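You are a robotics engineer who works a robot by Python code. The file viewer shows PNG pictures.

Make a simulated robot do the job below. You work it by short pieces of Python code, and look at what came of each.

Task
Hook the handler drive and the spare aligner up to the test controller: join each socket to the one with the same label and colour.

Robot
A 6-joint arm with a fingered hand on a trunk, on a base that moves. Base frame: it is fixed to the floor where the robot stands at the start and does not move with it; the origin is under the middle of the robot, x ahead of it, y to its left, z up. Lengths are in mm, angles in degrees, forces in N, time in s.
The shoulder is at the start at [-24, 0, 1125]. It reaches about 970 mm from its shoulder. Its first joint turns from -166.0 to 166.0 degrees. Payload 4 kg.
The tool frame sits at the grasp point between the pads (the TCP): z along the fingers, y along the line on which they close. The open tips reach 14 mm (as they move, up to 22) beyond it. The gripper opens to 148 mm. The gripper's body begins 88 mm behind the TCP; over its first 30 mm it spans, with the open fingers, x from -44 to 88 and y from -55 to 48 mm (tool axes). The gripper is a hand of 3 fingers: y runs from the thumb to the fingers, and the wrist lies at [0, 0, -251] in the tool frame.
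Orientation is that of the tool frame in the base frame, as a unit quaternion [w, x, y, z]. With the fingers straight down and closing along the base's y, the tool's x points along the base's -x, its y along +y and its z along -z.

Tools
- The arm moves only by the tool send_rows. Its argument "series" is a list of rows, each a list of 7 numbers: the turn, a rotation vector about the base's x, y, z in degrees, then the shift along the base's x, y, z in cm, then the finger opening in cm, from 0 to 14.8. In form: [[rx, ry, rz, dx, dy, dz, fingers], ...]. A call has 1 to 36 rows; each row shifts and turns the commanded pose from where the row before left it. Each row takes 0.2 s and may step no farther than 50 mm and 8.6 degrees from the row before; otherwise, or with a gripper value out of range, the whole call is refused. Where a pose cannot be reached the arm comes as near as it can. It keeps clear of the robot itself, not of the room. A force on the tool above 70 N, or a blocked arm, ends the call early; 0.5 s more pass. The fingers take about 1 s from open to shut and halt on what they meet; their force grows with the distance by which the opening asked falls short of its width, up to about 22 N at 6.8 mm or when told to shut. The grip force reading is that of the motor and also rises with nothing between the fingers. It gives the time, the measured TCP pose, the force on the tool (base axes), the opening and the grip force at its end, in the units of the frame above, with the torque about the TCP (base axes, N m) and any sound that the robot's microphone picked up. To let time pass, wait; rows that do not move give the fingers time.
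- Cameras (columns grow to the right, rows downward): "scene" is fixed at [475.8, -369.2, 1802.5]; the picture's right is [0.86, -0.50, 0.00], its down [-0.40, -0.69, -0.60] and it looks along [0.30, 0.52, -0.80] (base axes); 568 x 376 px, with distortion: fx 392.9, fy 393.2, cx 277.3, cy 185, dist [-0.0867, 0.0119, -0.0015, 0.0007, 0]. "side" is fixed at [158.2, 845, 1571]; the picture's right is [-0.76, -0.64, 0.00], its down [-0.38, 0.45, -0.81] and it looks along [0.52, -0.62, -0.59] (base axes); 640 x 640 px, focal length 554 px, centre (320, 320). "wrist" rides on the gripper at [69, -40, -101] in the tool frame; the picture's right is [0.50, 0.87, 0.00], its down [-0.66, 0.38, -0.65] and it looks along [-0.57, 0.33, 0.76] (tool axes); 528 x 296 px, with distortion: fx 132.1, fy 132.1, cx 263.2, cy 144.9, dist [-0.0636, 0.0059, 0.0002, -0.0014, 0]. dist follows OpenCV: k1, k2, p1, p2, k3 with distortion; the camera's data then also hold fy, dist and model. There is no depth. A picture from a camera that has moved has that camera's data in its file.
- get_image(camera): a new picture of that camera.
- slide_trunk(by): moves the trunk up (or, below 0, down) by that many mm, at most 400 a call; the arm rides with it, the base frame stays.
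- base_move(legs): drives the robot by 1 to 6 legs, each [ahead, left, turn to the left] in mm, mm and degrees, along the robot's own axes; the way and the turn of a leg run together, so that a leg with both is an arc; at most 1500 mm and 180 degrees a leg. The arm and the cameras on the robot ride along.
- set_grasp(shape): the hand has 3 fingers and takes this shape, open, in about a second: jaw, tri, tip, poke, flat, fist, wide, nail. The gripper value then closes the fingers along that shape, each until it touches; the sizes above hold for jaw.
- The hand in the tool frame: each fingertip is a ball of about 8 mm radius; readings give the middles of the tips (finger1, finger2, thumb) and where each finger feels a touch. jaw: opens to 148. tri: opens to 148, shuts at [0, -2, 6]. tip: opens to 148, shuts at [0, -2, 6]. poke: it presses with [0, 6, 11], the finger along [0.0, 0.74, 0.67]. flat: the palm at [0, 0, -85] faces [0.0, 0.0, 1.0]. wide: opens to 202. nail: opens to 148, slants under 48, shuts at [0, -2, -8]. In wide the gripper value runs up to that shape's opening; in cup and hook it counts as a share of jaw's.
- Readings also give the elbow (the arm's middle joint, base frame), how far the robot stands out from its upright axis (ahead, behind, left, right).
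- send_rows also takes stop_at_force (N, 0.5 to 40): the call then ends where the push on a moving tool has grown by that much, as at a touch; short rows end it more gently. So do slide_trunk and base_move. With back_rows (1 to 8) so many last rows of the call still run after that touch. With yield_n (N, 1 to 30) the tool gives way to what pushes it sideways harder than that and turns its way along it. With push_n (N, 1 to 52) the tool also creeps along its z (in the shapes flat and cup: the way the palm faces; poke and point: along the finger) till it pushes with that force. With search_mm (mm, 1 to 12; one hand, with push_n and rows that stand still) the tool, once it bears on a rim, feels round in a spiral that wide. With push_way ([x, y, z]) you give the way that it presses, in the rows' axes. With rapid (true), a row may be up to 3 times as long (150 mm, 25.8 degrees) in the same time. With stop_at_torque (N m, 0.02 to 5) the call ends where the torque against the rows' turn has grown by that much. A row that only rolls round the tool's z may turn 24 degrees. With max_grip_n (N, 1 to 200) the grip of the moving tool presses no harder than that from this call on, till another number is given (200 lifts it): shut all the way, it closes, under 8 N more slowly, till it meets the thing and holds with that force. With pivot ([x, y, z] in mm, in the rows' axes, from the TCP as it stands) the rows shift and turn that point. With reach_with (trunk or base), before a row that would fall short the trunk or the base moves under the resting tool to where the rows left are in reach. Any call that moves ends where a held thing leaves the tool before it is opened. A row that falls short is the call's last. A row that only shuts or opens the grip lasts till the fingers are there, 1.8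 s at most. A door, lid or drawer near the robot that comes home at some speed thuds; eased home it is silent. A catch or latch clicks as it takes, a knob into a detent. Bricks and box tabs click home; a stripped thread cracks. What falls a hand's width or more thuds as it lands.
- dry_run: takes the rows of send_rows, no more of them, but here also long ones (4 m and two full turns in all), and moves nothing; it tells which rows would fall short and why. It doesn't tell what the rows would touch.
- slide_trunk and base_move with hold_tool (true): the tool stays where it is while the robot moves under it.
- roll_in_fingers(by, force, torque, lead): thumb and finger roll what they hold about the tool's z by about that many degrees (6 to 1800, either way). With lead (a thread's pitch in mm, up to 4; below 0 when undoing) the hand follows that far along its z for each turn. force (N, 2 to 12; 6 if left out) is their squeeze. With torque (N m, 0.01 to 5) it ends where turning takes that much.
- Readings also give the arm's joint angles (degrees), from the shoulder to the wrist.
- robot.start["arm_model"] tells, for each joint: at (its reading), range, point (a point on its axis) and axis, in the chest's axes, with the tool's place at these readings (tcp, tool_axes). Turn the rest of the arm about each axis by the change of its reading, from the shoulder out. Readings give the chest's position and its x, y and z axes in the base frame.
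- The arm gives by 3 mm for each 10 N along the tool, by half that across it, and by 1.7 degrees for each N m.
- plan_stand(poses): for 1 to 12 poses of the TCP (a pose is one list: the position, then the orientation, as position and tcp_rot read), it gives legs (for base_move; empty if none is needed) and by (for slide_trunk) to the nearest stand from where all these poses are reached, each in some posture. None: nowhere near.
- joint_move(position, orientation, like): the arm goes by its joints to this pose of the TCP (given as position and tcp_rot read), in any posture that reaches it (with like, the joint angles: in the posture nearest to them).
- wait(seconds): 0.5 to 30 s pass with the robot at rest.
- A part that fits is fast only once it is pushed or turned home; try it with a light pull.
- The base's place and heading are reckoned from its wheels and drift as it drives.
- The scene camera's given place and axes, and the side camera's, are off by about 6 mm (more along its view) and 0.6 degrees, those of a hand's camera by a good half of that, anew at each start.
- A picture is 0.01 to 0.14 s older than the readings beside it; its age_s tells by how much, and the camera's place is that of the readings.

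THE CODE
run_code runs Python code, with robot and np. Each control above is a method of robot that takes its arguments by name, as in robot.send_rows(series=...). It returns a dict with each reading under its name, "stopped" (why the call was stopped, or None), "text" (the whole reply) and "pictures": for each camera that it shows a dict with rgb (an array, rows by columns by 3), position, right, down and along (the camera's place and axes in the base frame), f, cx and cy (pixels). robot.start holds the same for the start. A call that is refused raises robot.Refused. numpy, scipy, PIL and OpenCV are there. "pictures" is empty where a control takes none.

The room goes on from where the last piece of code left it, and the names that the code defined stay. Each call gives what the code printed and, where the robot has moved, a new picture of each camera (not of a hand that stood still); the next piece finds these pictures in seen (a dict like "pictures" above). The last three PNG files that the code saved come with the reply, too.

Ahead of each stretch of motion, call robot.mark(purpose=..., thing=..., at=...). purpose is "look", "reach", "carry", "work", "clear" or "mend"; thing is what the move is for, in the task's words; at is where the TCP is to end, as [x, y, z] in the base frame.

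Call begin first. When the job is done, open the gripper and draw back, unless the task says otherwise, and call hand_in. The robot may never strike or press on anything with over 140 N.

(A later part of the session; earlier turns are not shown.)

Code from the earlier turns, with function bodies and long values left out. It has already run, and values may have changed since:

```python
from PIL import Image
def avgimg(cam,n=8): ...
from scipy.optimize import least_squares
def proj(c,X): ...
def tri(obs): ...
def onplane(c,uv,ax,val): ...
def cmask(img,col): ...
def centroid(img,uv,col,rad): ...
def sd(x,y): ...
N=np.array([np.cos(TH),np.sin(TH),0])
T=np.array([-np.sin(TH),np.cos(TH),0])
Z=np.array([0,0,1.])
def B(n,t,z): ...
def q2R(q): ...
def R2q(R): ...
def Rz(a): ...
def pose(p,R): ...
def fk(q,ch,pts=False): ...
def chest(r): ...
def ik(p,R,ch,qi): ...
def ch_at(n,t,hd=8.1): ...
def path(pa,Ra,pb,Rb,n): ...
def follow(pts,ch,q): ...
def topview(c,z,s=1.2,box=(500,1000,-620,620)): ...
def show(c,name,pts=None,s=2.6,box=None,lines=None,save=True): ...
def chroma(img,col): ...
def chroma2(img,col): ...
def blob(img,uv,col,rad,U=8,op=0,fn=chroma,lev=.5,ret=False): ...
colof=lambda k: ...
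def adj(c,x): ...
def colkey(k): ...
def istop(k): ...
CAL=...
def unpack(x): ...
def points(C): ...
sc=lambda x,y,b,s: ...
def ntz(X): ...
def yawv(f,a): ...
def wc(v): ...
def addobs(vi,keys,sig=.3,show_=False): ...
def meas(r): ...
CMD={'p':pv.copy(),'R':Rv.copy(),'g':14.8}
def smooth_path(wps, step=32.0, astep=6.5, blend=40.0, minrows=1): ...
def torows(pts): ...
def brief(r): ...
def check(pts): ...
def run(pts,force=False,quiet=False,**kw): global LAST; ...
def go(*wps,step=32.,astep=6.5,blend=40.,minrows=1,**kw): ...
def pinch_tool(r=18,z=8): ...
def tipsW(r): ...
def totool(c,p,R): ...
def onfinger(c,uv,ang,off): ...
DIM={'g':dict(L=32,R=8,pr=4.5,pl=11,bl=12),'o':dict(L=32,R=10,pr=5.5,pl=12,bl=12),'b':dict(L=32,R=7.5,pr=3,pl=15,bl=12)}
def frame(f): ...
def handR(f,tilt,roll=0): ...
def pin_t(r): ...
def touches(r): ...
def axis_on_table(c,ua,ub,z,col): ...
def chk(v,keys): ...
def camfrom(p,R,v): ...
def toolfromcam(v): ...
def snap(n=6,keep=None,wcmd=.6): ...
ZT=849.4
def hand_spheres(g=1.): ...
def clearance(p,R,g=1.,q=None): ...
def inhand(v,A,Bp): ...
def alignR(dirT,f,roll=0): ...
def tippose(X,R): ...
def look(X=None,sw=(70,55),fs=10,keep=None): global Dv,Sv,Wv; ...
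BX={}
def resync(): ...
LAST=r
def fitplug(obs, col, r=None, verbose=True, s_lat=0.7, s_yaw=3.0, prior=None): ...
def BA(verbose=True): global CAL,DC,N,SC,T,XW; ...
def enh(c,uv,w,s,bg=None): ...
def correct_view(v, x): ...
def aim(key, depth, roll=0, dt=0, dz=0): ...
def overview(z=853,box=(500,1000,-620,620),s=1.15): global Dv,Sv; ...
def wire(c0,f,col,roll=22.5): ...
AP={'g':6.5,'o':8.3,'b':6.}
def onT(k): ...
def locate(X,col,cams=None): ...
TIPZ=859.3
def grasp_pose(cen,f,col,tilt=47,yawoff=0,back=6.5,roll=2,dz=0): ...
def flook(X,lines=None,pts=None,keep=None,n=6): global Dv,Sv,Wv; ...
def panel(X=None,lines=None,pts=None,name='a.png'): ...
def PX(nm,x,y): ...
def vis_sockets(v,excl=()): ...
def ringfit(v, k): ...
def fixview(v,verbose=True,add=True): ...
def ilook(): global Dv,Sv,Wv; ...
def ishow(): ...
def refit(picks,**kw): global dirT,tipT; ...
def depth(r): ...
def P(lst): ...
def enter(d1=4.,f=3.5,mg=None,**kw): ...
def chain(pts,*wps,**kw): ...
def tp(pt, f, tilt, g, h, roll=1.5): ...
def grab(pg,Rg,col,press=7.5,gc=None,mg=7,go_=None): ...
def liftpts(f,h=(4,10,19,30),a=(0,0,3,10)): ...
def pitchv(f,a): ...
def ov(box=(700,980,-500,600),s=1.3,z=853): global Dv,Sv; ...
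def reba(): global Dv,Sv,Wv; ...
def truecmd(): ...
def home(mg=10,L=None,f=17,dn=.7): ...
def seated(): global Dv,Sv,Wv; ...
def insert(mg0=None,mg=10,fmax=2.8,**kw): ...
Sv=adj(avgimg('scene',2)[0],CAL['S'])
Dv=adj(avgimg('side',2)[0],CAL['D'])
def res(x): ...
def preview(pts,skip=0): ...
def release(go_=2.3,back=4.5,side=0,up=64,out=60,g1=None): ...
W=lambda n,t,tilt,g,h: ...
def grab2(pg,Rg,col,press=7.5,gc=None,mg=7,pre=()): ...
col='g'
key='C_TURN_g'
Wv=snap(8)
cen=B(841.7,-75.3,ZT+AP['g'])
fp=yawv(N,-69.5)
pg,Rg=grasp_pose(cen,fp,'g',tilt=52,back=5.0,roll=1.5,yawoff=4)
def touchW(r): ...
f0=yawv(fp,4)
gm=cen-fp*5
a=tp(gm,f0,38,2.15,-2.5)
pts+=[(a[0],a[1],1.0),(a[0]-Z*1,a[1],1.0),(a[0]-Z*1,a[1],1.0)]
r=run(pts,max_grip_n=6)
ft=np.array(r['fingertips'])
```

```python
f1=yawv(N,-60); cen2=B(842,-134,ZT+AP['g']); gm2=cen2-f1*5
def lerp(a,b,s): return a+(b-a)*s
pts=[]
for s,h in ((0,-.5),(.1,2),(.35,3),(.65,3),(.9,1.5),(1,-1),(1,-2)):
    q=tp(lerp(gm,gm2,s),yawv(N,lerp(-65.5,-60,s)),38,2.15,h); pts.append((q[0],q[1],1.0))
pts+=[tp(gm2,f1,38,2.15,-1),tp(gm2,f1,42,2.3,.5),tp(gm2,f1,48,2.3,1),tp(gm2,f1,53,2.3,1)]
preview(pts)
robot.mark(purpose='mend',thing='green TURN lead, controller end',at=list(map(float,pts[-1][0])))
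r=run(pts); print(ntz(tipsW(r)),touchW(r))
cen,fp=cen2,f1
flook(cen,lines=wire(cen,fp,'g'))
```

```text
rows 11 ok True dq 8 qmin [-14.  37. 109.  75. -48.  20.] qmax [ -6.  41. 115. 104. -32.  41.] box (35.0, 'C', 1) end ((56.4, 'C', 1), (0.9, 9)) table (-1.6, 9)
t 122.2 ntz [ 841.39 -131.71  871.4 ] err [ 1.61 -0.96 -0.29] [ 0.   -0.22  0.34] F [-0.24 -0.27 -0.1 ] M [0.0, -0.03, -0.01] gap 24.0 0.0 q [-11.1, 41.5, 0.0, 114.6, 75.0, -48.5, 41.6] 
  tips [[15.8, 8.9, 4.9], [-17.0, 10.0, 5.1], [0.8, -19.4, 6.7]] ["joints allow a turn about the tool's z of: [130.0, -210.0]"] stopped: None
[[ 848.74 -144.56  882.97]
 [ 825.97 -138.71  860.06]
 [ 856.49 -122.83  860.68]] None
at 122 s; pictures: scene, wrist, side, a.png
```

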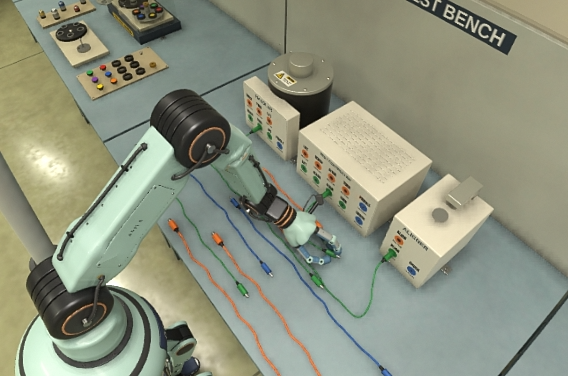

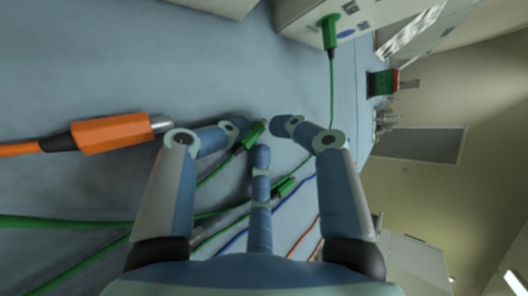

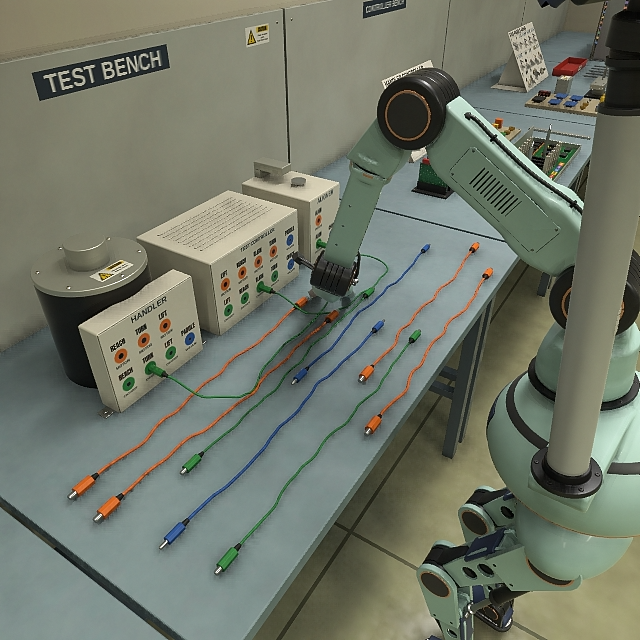

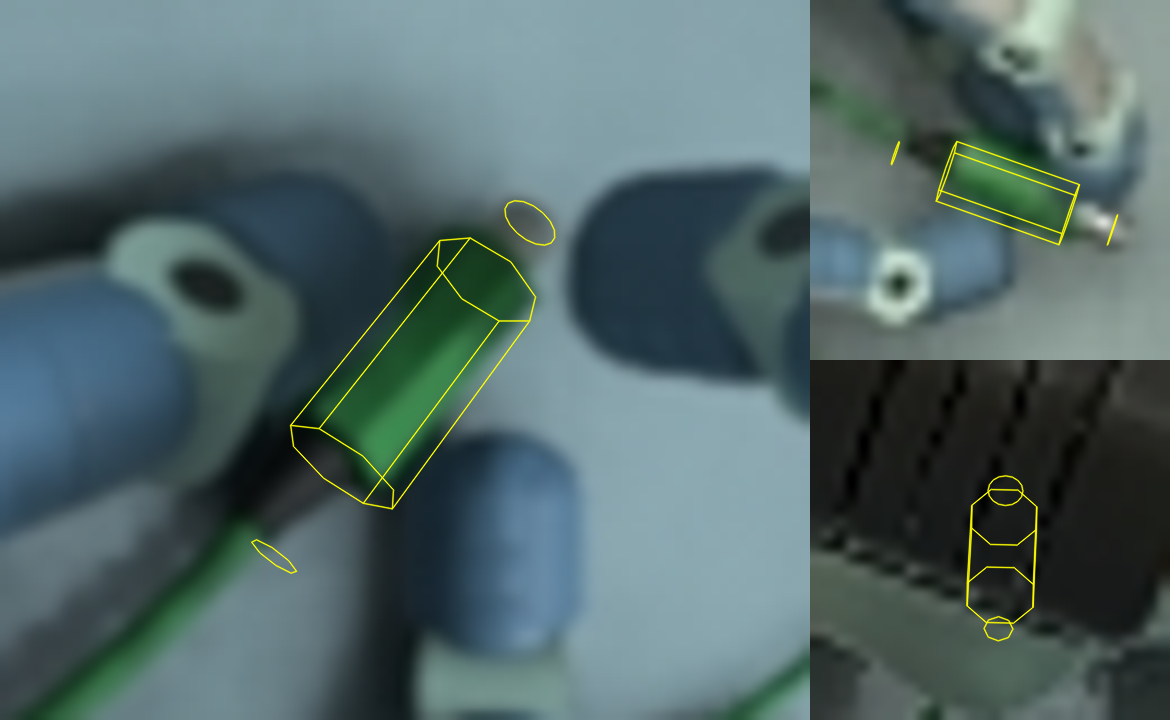

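```python
pg,Rg=grasp_pose(cen,fp,'g',tilt=53,back=5.0,roll=1.0)
r=grab2(pg,Rg,col); print(touchW(r))
flook(cen,lines=wire(cen+fp*2+yawv(fp,90)*1.2,fp,'g'))
```

```text
t 123.6 ntz [ 842.59 -127.94  866.2 ] err [3.42 1.49 3.  ] [ 0.05 -0.41  0.43] F [2.48 1.99 7.3 ] M [0.07, -0.12, -0.01] gap 18.2 7.1 q [-11.4, 42.4, 0.0, 113.9, 75.3, -48.7, 41.4] 
  tips [[6.8, 4.3, 2.5], [-11.7, 8.8, 4.4], [0.5, -13.6, 4.5]] ['touch: [[5.1, 0.5, 9.7], [-7.2, 4.2, 4.3], [-4.0, -11.9, 8.1]]', "joints allow a turn about the tool's z of: [130.0, -210.0]"] stopped: None
tips [ 845.67 -134.04  871.13  831.18 -134.75  858.66  853.01 -121.58  858.69] pinch dist 25.5
[[849.8, -136.0, 864.2], [837.0, -132.4, 860.1], [850.4, -124.3, 854.0]]
at 124 s; pictures: scene, wrist, side, a.png
```

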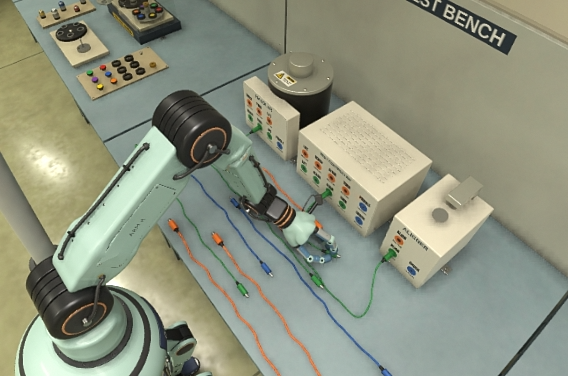

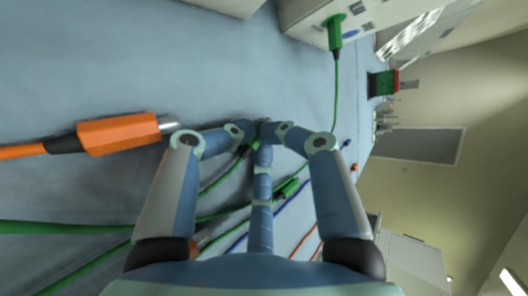

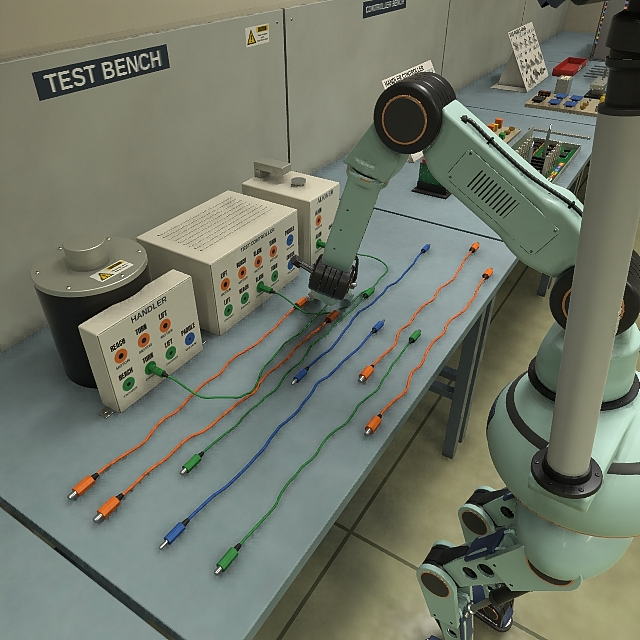

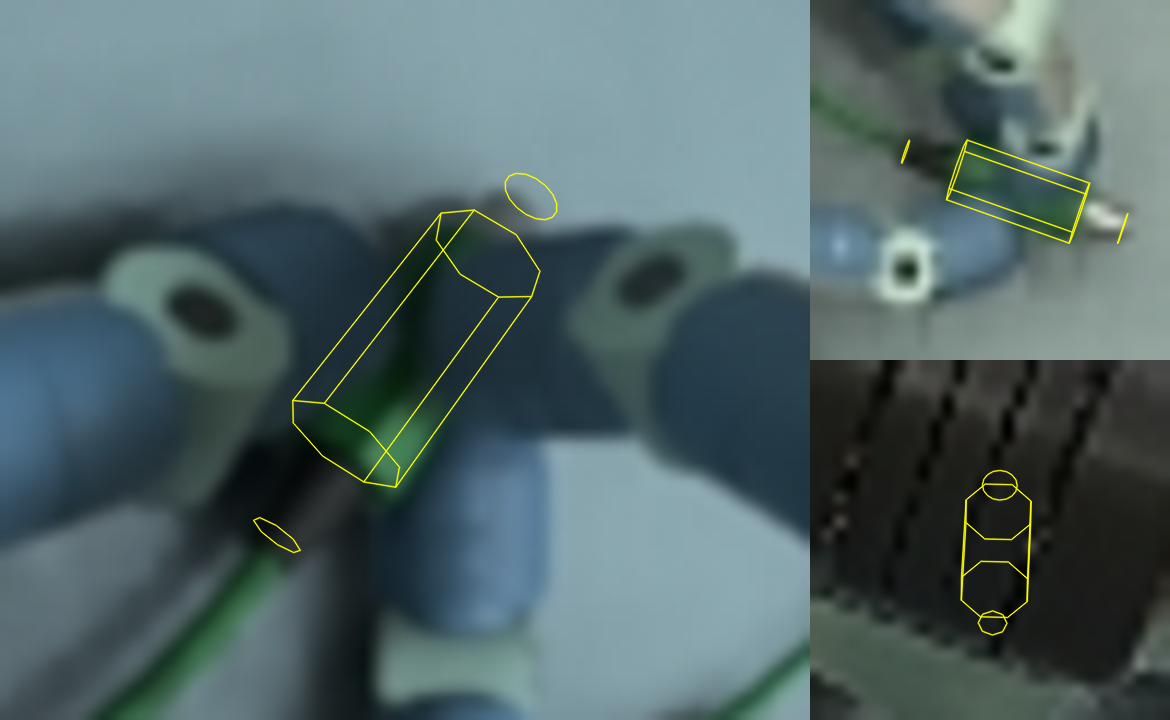

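```python
ft=np.array(r['fingertips'])
dirT=Rg.T@fp; tipT=(ft[1]+ft[2])/2+Rg.T@(fp*30-Z*3)
Rt=alignR(dirT,N); pt=tippose(XW[key]-N*14,Rt); g=CMD['g']
pts=liftpts(fp,h=(4,10,19),a=(0,0,2))
pts=chain(pts,(B(862,-98,904),handR(yawv(N,-30),53,1),g),(pt-N*14+Z*2-T*4,alignR(dirT,yawv(N,-4)),g),(pt,Rt,g),step=28,astep=7.5)
preview(pts)
robot.mark(purpose='carry',thing='green TURN lead to the controller',at=list(map(float,pt)))
r=run(pts); ilook()
```

```text
rows 14 ok True dq 10 qmin [-11.  33. 114. -12. -49.  39.] qmax [  1.  42. 126.  77. -36.  65.] box (20.3, 'C', 5) end ((20.3, 'C', 5), (39.9, 9)) table (-0.8, 9)
t 126.8 ntz [909.88 -56.36 907.6 ] err [ 1.47 -2.27 -0.07] [0.2  0.15 0.24] F [0.25 0.37 0.2 ] M [0.03, 0.0, 0.01] gap 14.6 3.2 q [1.6, 34.7, 0.0, 120.4, -12.6, -35.9, 65.2] 
  tips [[10.4, 5.1, 4.1], [-13.4, 8.6, 5.2], [0.7, -14.9, 5.7]] ['touch: [-, [-10.3, 3.0, 6.2], [-3.9, -9.3, 4.7]]', "joints allow a turn about the tool's z of: [100.0, -230.0]"] stopped: None
C_ALIGN_o [1.67 1.07] 13.6 28; C_TURN_o [0.99 1.28] 13.6 48; C_PADDLE_b [0.03 1.19] 13.8 31; C_TURN_g [0.53 0.45] 13.7 31; 
 true-cmd [ 1.7  -2.2  -2.13] rot [ 0.03 -0.04  0.03] rms 0.63
tip-socket [-12.31  -2.11  -2.16] dir [ 1.  0. -0.]
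at 127 s; pictures: scene, wrist, side, a.png, b.png
```

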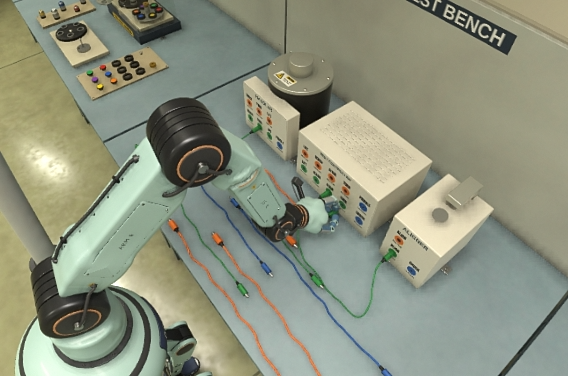

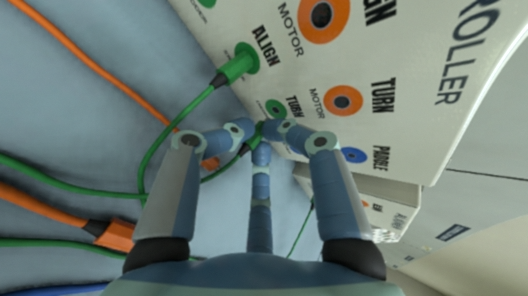

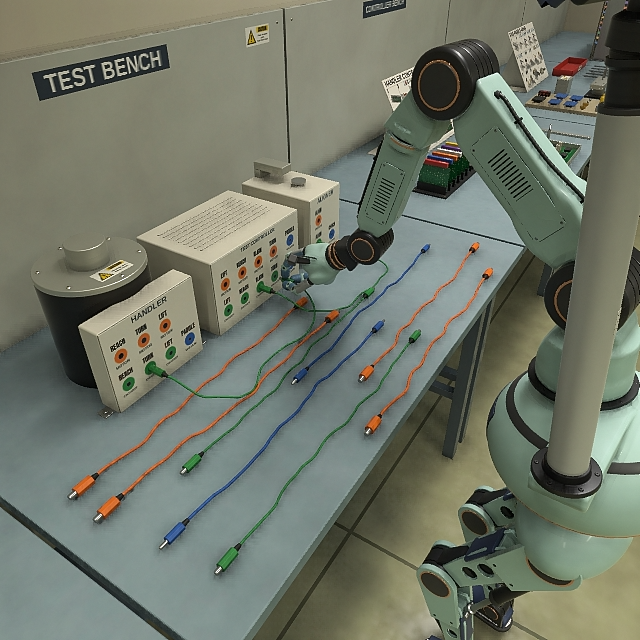

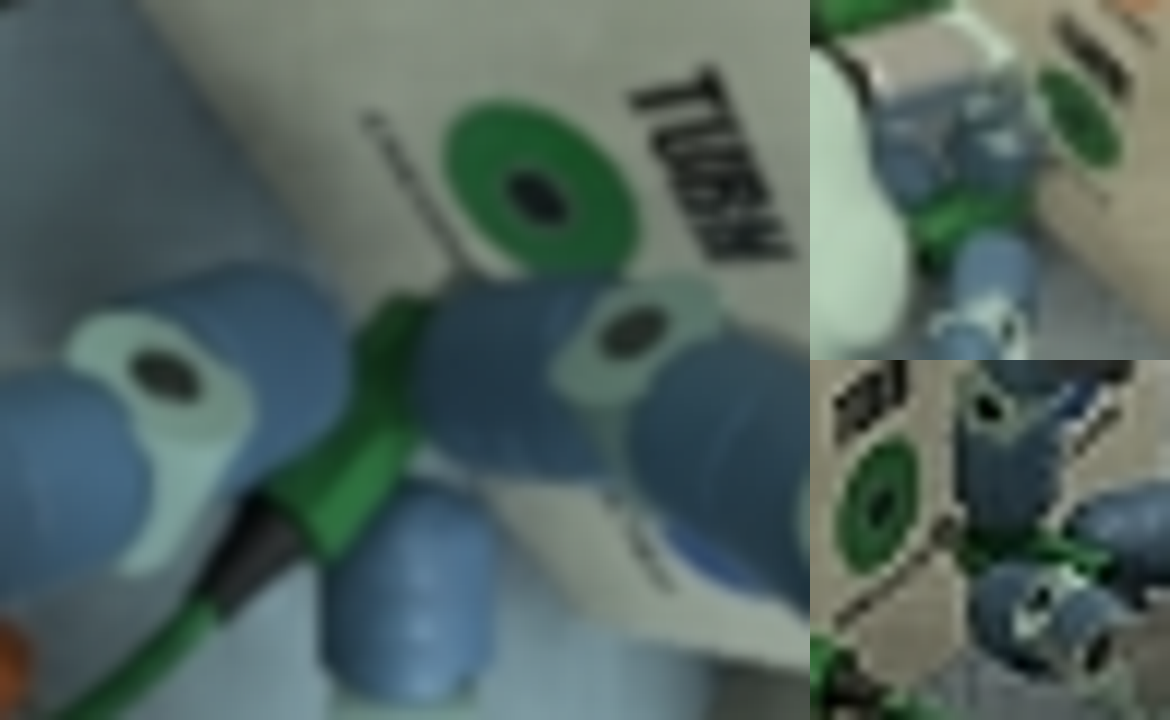

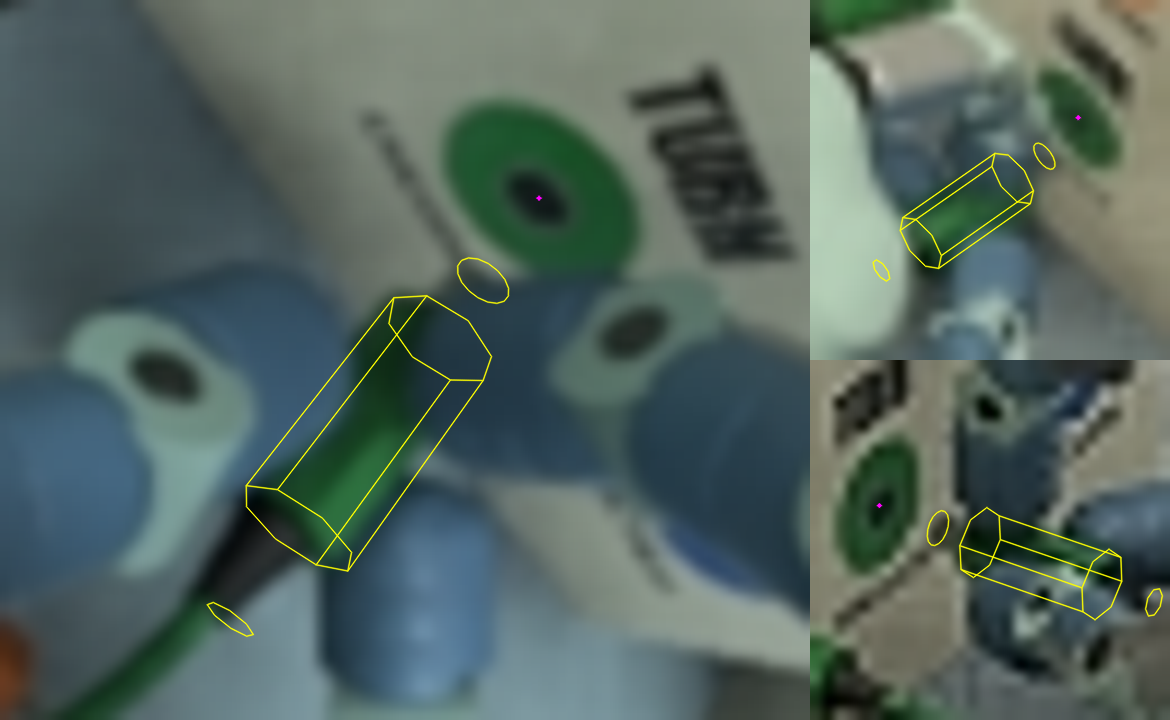

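```python
picks=P([('W',50.5,205,603,.3),('W',38.5,288,522,.4),('W',10,424,336,.6),('W',0,468,283,.6),('D',0,940,535,.5),('S',38.5,925,245,.7)])
refit(picks); ishow()
```

```text
tip [ 6.13  5.21 31.87] tilt 52.6 yaw 2.3 pinch behind tip 30.1 lat 0.2 up 4.1 res [ 1.4  0.5 -2.4 -1.   0.5  0.6  0.8  0.2 -0.2  0.2 -0.9  0.   0.3  1.   0.2] 
 world tip [940.32 -57.64 892.65] dir [ 1.   -0.04  0.01]
tip-socket [-12.    -2.78  -4.51]
tip-socket [-12.    -2.78  -4.51] dir [ 1.   -0.04  0.01]
at 127 s; pictures: a.png, b.png
```

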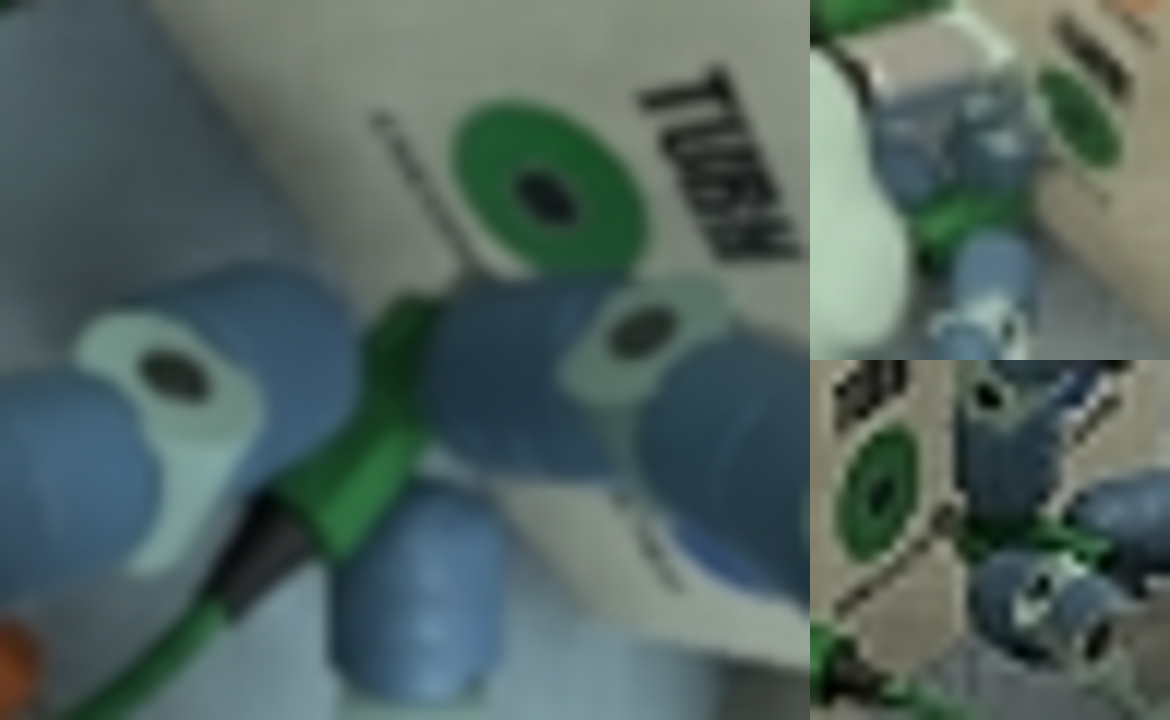

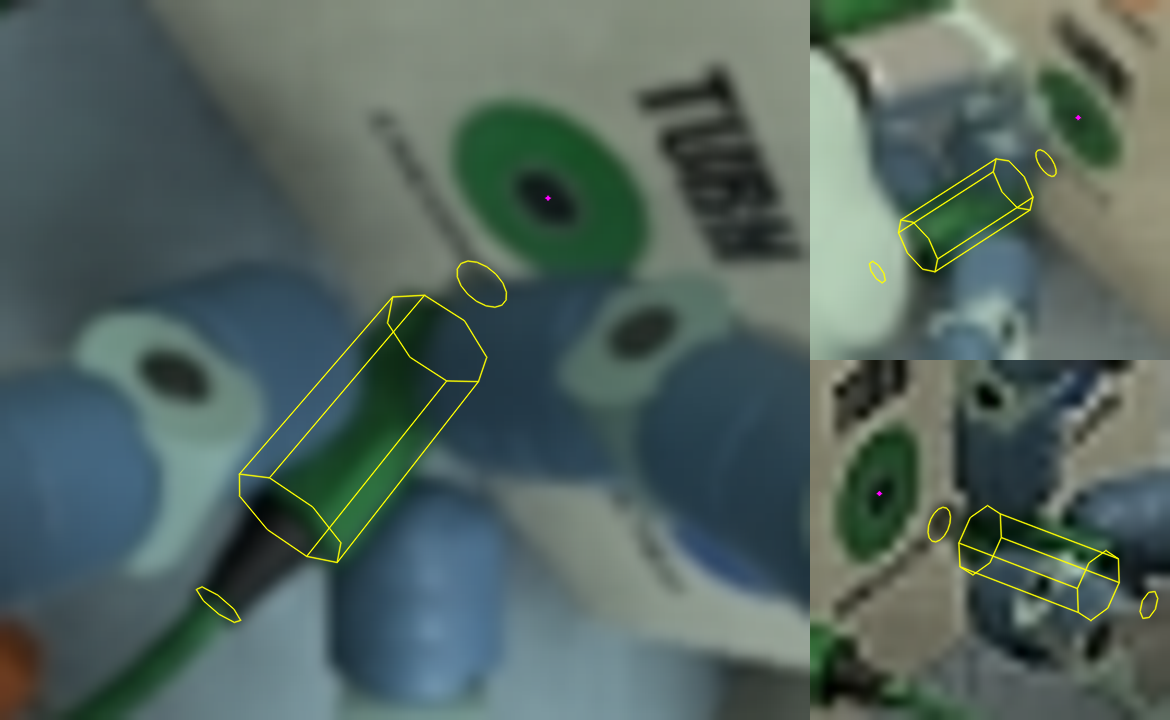

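```python
truecmd(); r=insert(dz=-.3)
```

```text
entered? [2.93 2.3  2.12] F [-3.02 -0.71 -0.1 ] grip 7.2 15.6 [[7.7, 4.5, 2.0], [-12.2, 7.7, 4.8], [0.4, -13.9, 4.4]]

 true-cmd [-0.35  0.72  0.91] rot [ 0.02 -0.03  0.03] rms 0.59
at 129 s; pictures: scene, wrist, side, a.png
```

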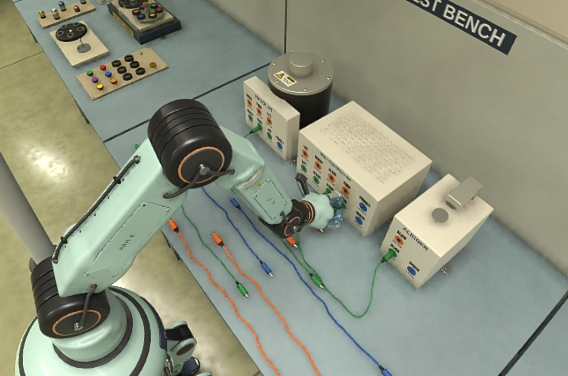

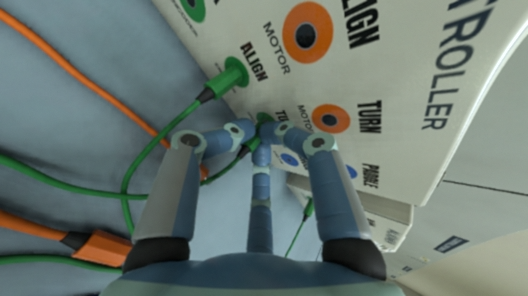

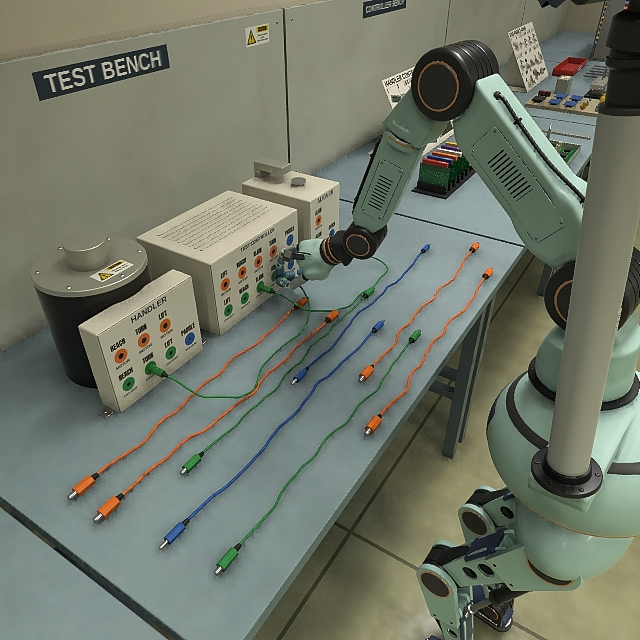

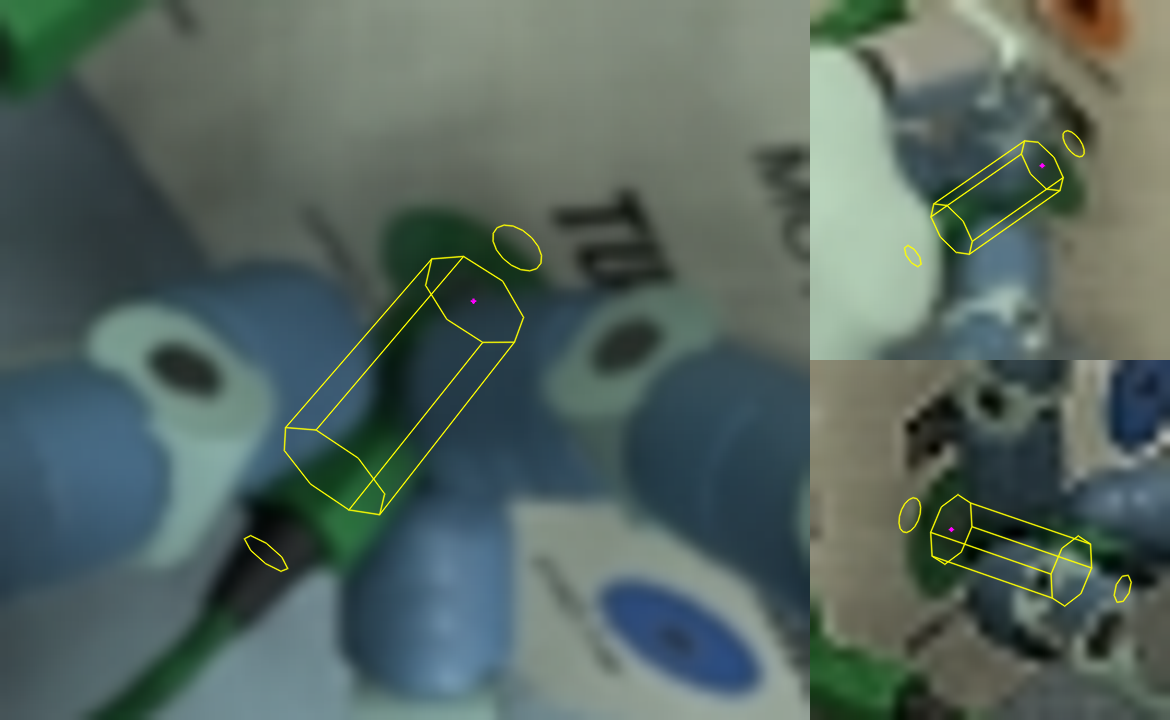

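```python
def inhole(picks,sl=.7):
    cams={'W':wc(Wv),'S':Sv,'D':Dv}; ft=np.array(LAST['fingertips']); mid=Wv['p']+Wv['R']@((ft[1]+ft[2])/2)
    def geo(x):
        f=N+T*x[1]+Z*x[2]; return XW[key]+N*x[0]+T*x[3]+Z*x[4],f/np.linalg.norm(f)
    def res(x):
        tip,f=geo(x); out=[]
        for a,s,uv,sg in picks: out+=list((proj(cams[a],tip-f*s)[0]-uv)/sg)
        d=mid-tip; off=d-f*(d@f)
        return np.r_[out,x[3]/sl,x[4]/sl,off@T/.7,(off@Z-3.5)/1.5]
    s=least_squares(res,np.zeros(5)); tip,f=geo(s.x); print('depth %.1f yaw %.1f pitch %.1f tip off t %.1f z %.1f'%(s.x[0],np.degrees(s.x[1]),np.degrees(s.x[2]),*s.x[3:]),s.fun.round(1),'pinch-socket',ntz(mid-XW[key]))
    bx=dict(BX); panel(XW[key]-N*12,lines=wire(tip-f*(DIM[col]['L']/2+DIM[col]['pl']),f,col),pts=[XW[key]],name='b.png'); BX.update(bx); return tip,f
picks=P([('W',50.5,225,620,.3),('W',38.5,297,533,.4)])
print('hand says',ntz(Wv['p']+Wv['R']@tipT-XW[key]))
tip,f=inhole(picks,2.0)
```

```text
hand says [3.67 0.85 0.67]
depth 0.5 yaw -2.0 pitch -4.4 tip off t -0.4 z 0.4 [ 0.2  0.1 -0.5 -0.2 -0.2  0.2  0.2 -0.3] pinch-socket [-26.88   0.72   5.57]
at 129 s; pictures: b.png
```

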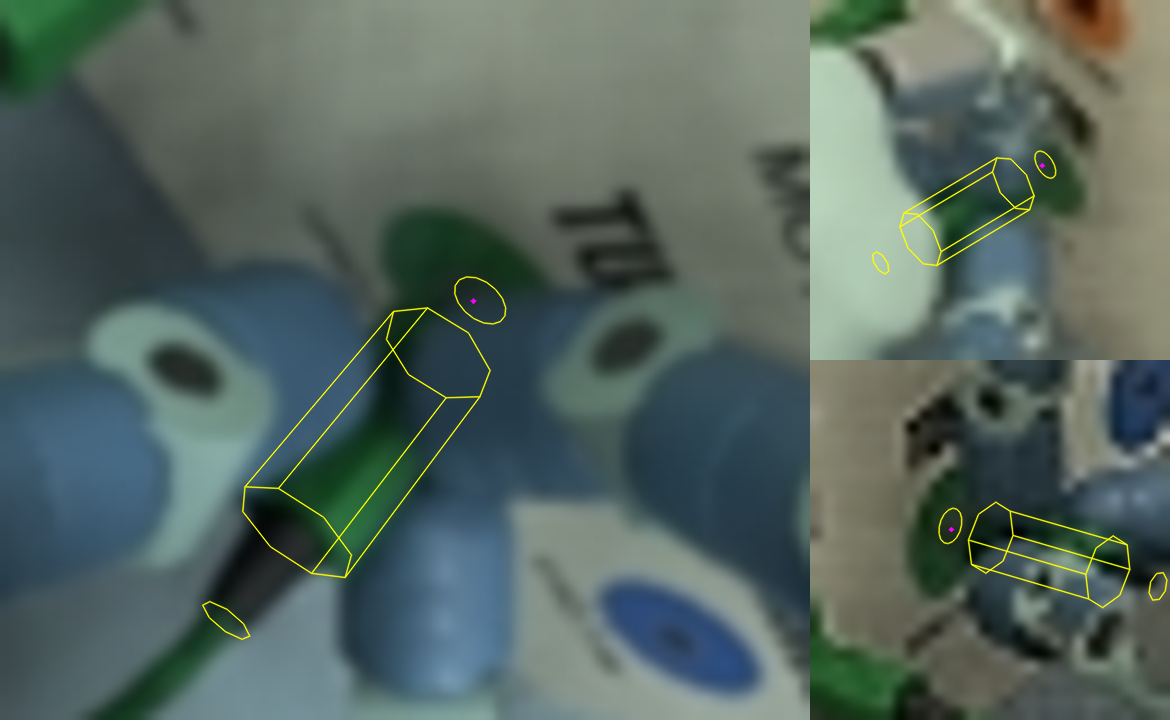

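```python
Wv=fixview(snap(16),add=False); Sv=adj(avgimg('scene',8)[0],CAL['S']); Dv=adj(avgimg('side',8)[0],CAL['D'])
def zoom(c,X,w,h,s,gam=.55,lines=None,pts=None):
    uv=proj(c,X)[0]; x0=int(uv[0]-w/2); y0=int(uv[1]-h/2)
    c2=dict(c); a=c['rgb'].astype(float); a=a/max(np.percentile(a[y0:y0+h,x0:x0+w],97),1); c2['rgb']=(np.clip(a,0,1)**gam*255).astype(np.uint8)
    return show(c2,'',pts,s=s,box=(x0,y0,x0+w,y0+h),lines=lines,save=False)
def zooms(X,lines=None,pts=None,name='a.png'):
    Image.fromarray(np.hstack([zoom(wc(Wv),X,45,40,18,lines=lines,pts=pts),np.vstack([zoom(c,X,18,18,20,gam=.7,lines=lines,pts=pts) for c in (Sv,Dv)])])).save(name)
zooms(XW[key]-N*8); zooms(XW[key]-N*8,lines=wire(tip-f*24.25,f,col),pts=[XW[key]],name='b.png')
```

```text
C_ALIGN_o [-0.58 -0.38] 13.4 35; C_TURN_o [-0.2  -0.12] 13.3 33; 
 true-cmd [-0.36  0.72  0.91] rot [ 0.02 -0.03  0.03] rms 0.6
at 129 s; pictures: a.png, b.png
```

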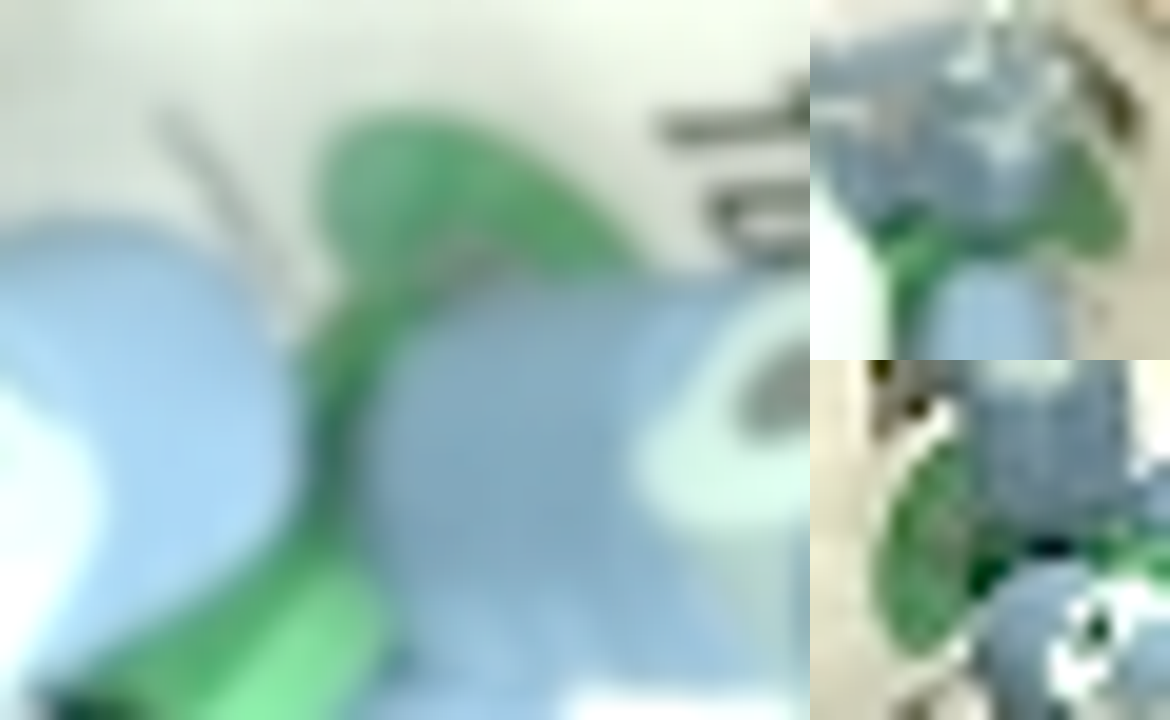

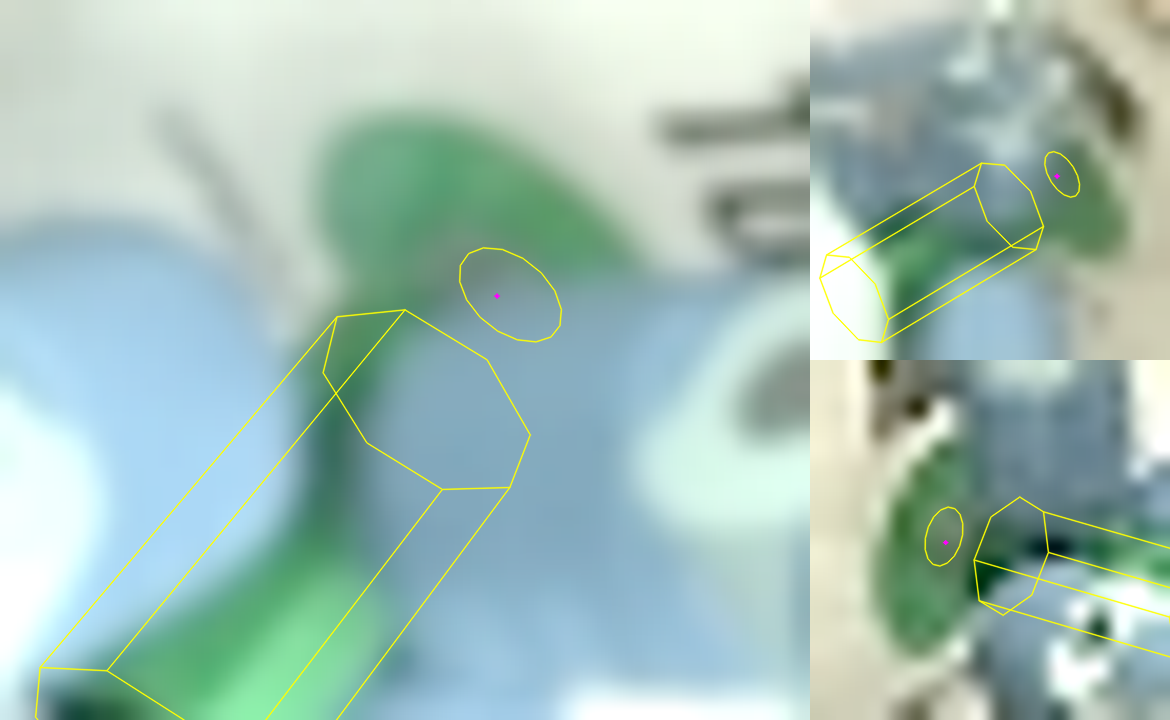

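```python
def home2(dt=0,dz=0,L=13.,mg=10,f=15,pre=True):
    p0=CMD['p'].copy(); g=CMD['g']; R0=CMD['R']; o=T*dt+Z*dz
    pts=([(p0+o*.5,R0,g),(p0+o+N*.6,R0,g)] if pre else [(p0,R0,g)])+[(p0+o+N*d,R0,g) for d in np.linspace(0,L,int(np.ceil(L/2.2))+1)[1:]]
    robot.mark(purpose='work',thing='plug into '+key,at=list(map(float,pts[-1][0])))
    r=run(pts,stop_at_force=f,max_grip_n=mg)
    if r['stopped']:
        p,R=meas(r); CMD['p']=CMD['p']+N*((p-CMD['p'])@N)
    print('depth',depth(r),'tips',ntz(tipsW(r)-XW[key]).round(1).tolist()); return r
r=home2(dt=-.9,dz=-1.6,L=13.5); seated()
```

```text
t 130.9 ntz [936.85 -54.59 911.6 ] err [-2.81  0.92  3.3 ] [0.24 0.08 0.21] F [-7.42 -0.43  4.5 ] M [-0.05, 0.1, -0.04] gap 14.5 9.6 q [1.8, 35.9, 0.0, 114.9, -18.0, -31.8, 68.8] 
  tips [[1.6, 0.9, -1.0], [-10.1, 8.4, 4.1], [0.6, -12.6, 4.2]] ['touch: [-, [-9.7, 2.5, 9.8], [-3.5, -8.7, 6.0]]', "joints allow a turn about the tool's z of: [100.0, -240.0]"] stopped: None
depth [14.68  0.18  1.37] tips [[-15.2, 0.3, 16.5], [-14.5, -12.0, 8.3], [-16.1, 11.5, 7.3]]

 true-cmd [-3.68  0.75  2.48] rot [-0.   -0.01  0.01] rms 1.92
at 131 s; pictures: scene, wrist, side, a.png
```

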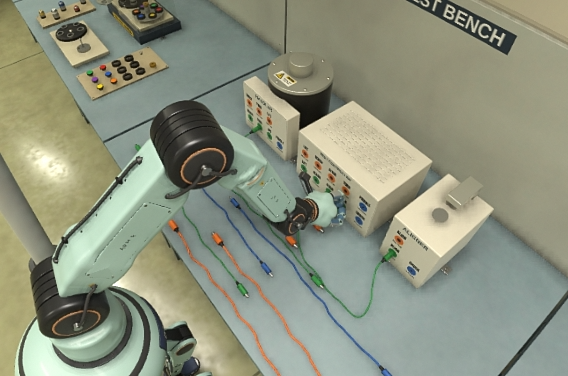

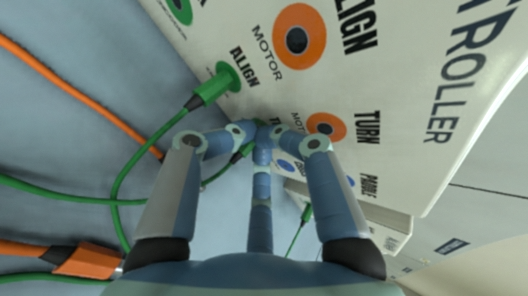

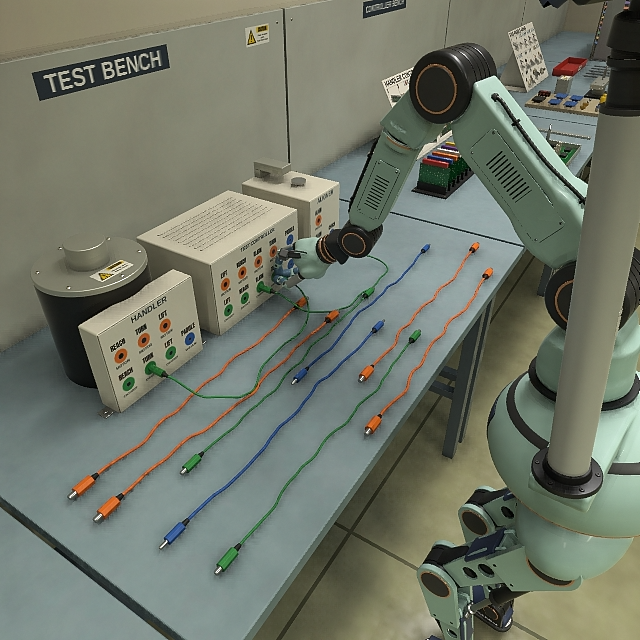

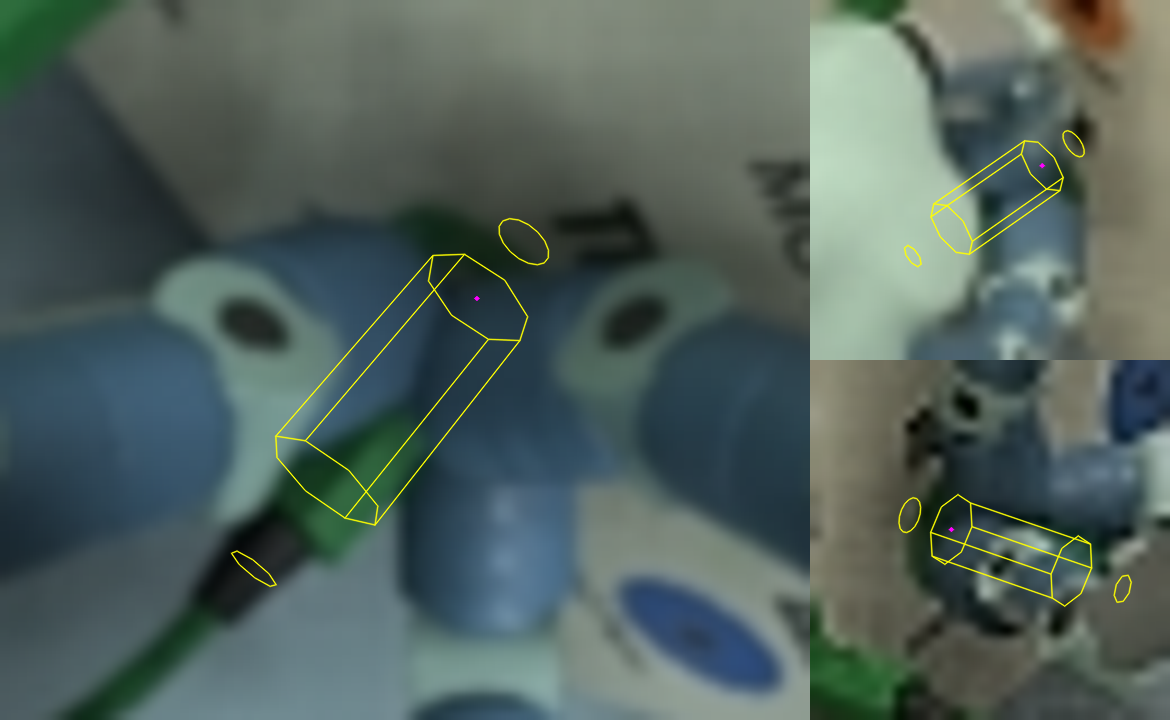

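```python
p,R=meas(r); print(ntz(Wv['p']-p), touchW(r))
Wv=fixview(snap(10),add=False)
picks=P([('W',50.5,212,612,.3),('W',38.5,292,528,.4)])
tip,f=inhole(picks,.7)
zooms(XW[key]-N*22,name='a.png')
```

```text
[-0.87 -0.17 -0.81] [[940.6, -61.4, 899.9], [936.9, -48.8, 902.1]]
C_ALIGN_o [-0.31 -0.29] 13.1 35; C_TURN_o [ 1.28 -0.1 ] 13.1 26; C_REACH_g [-2.15  1.37] 13.2 23; C_CHUCK_b [ 3.42 -0.26] 14.7 27; 
 true-cmd [-3.69  0.77  2.48] rot [ 0.   -0.02  0.02] rms 1.92
depth 3.1 yaw -3.2 pitch -2.9 tip off t -0.8 z 0.4 [ 0.3  0.8 -0.4 -1.1 -1.1  0.6 -1.   1.4] pinch-socket [-16.16  -0.41   7.  ]
at 131 s; pictures: b.png, a.png
```

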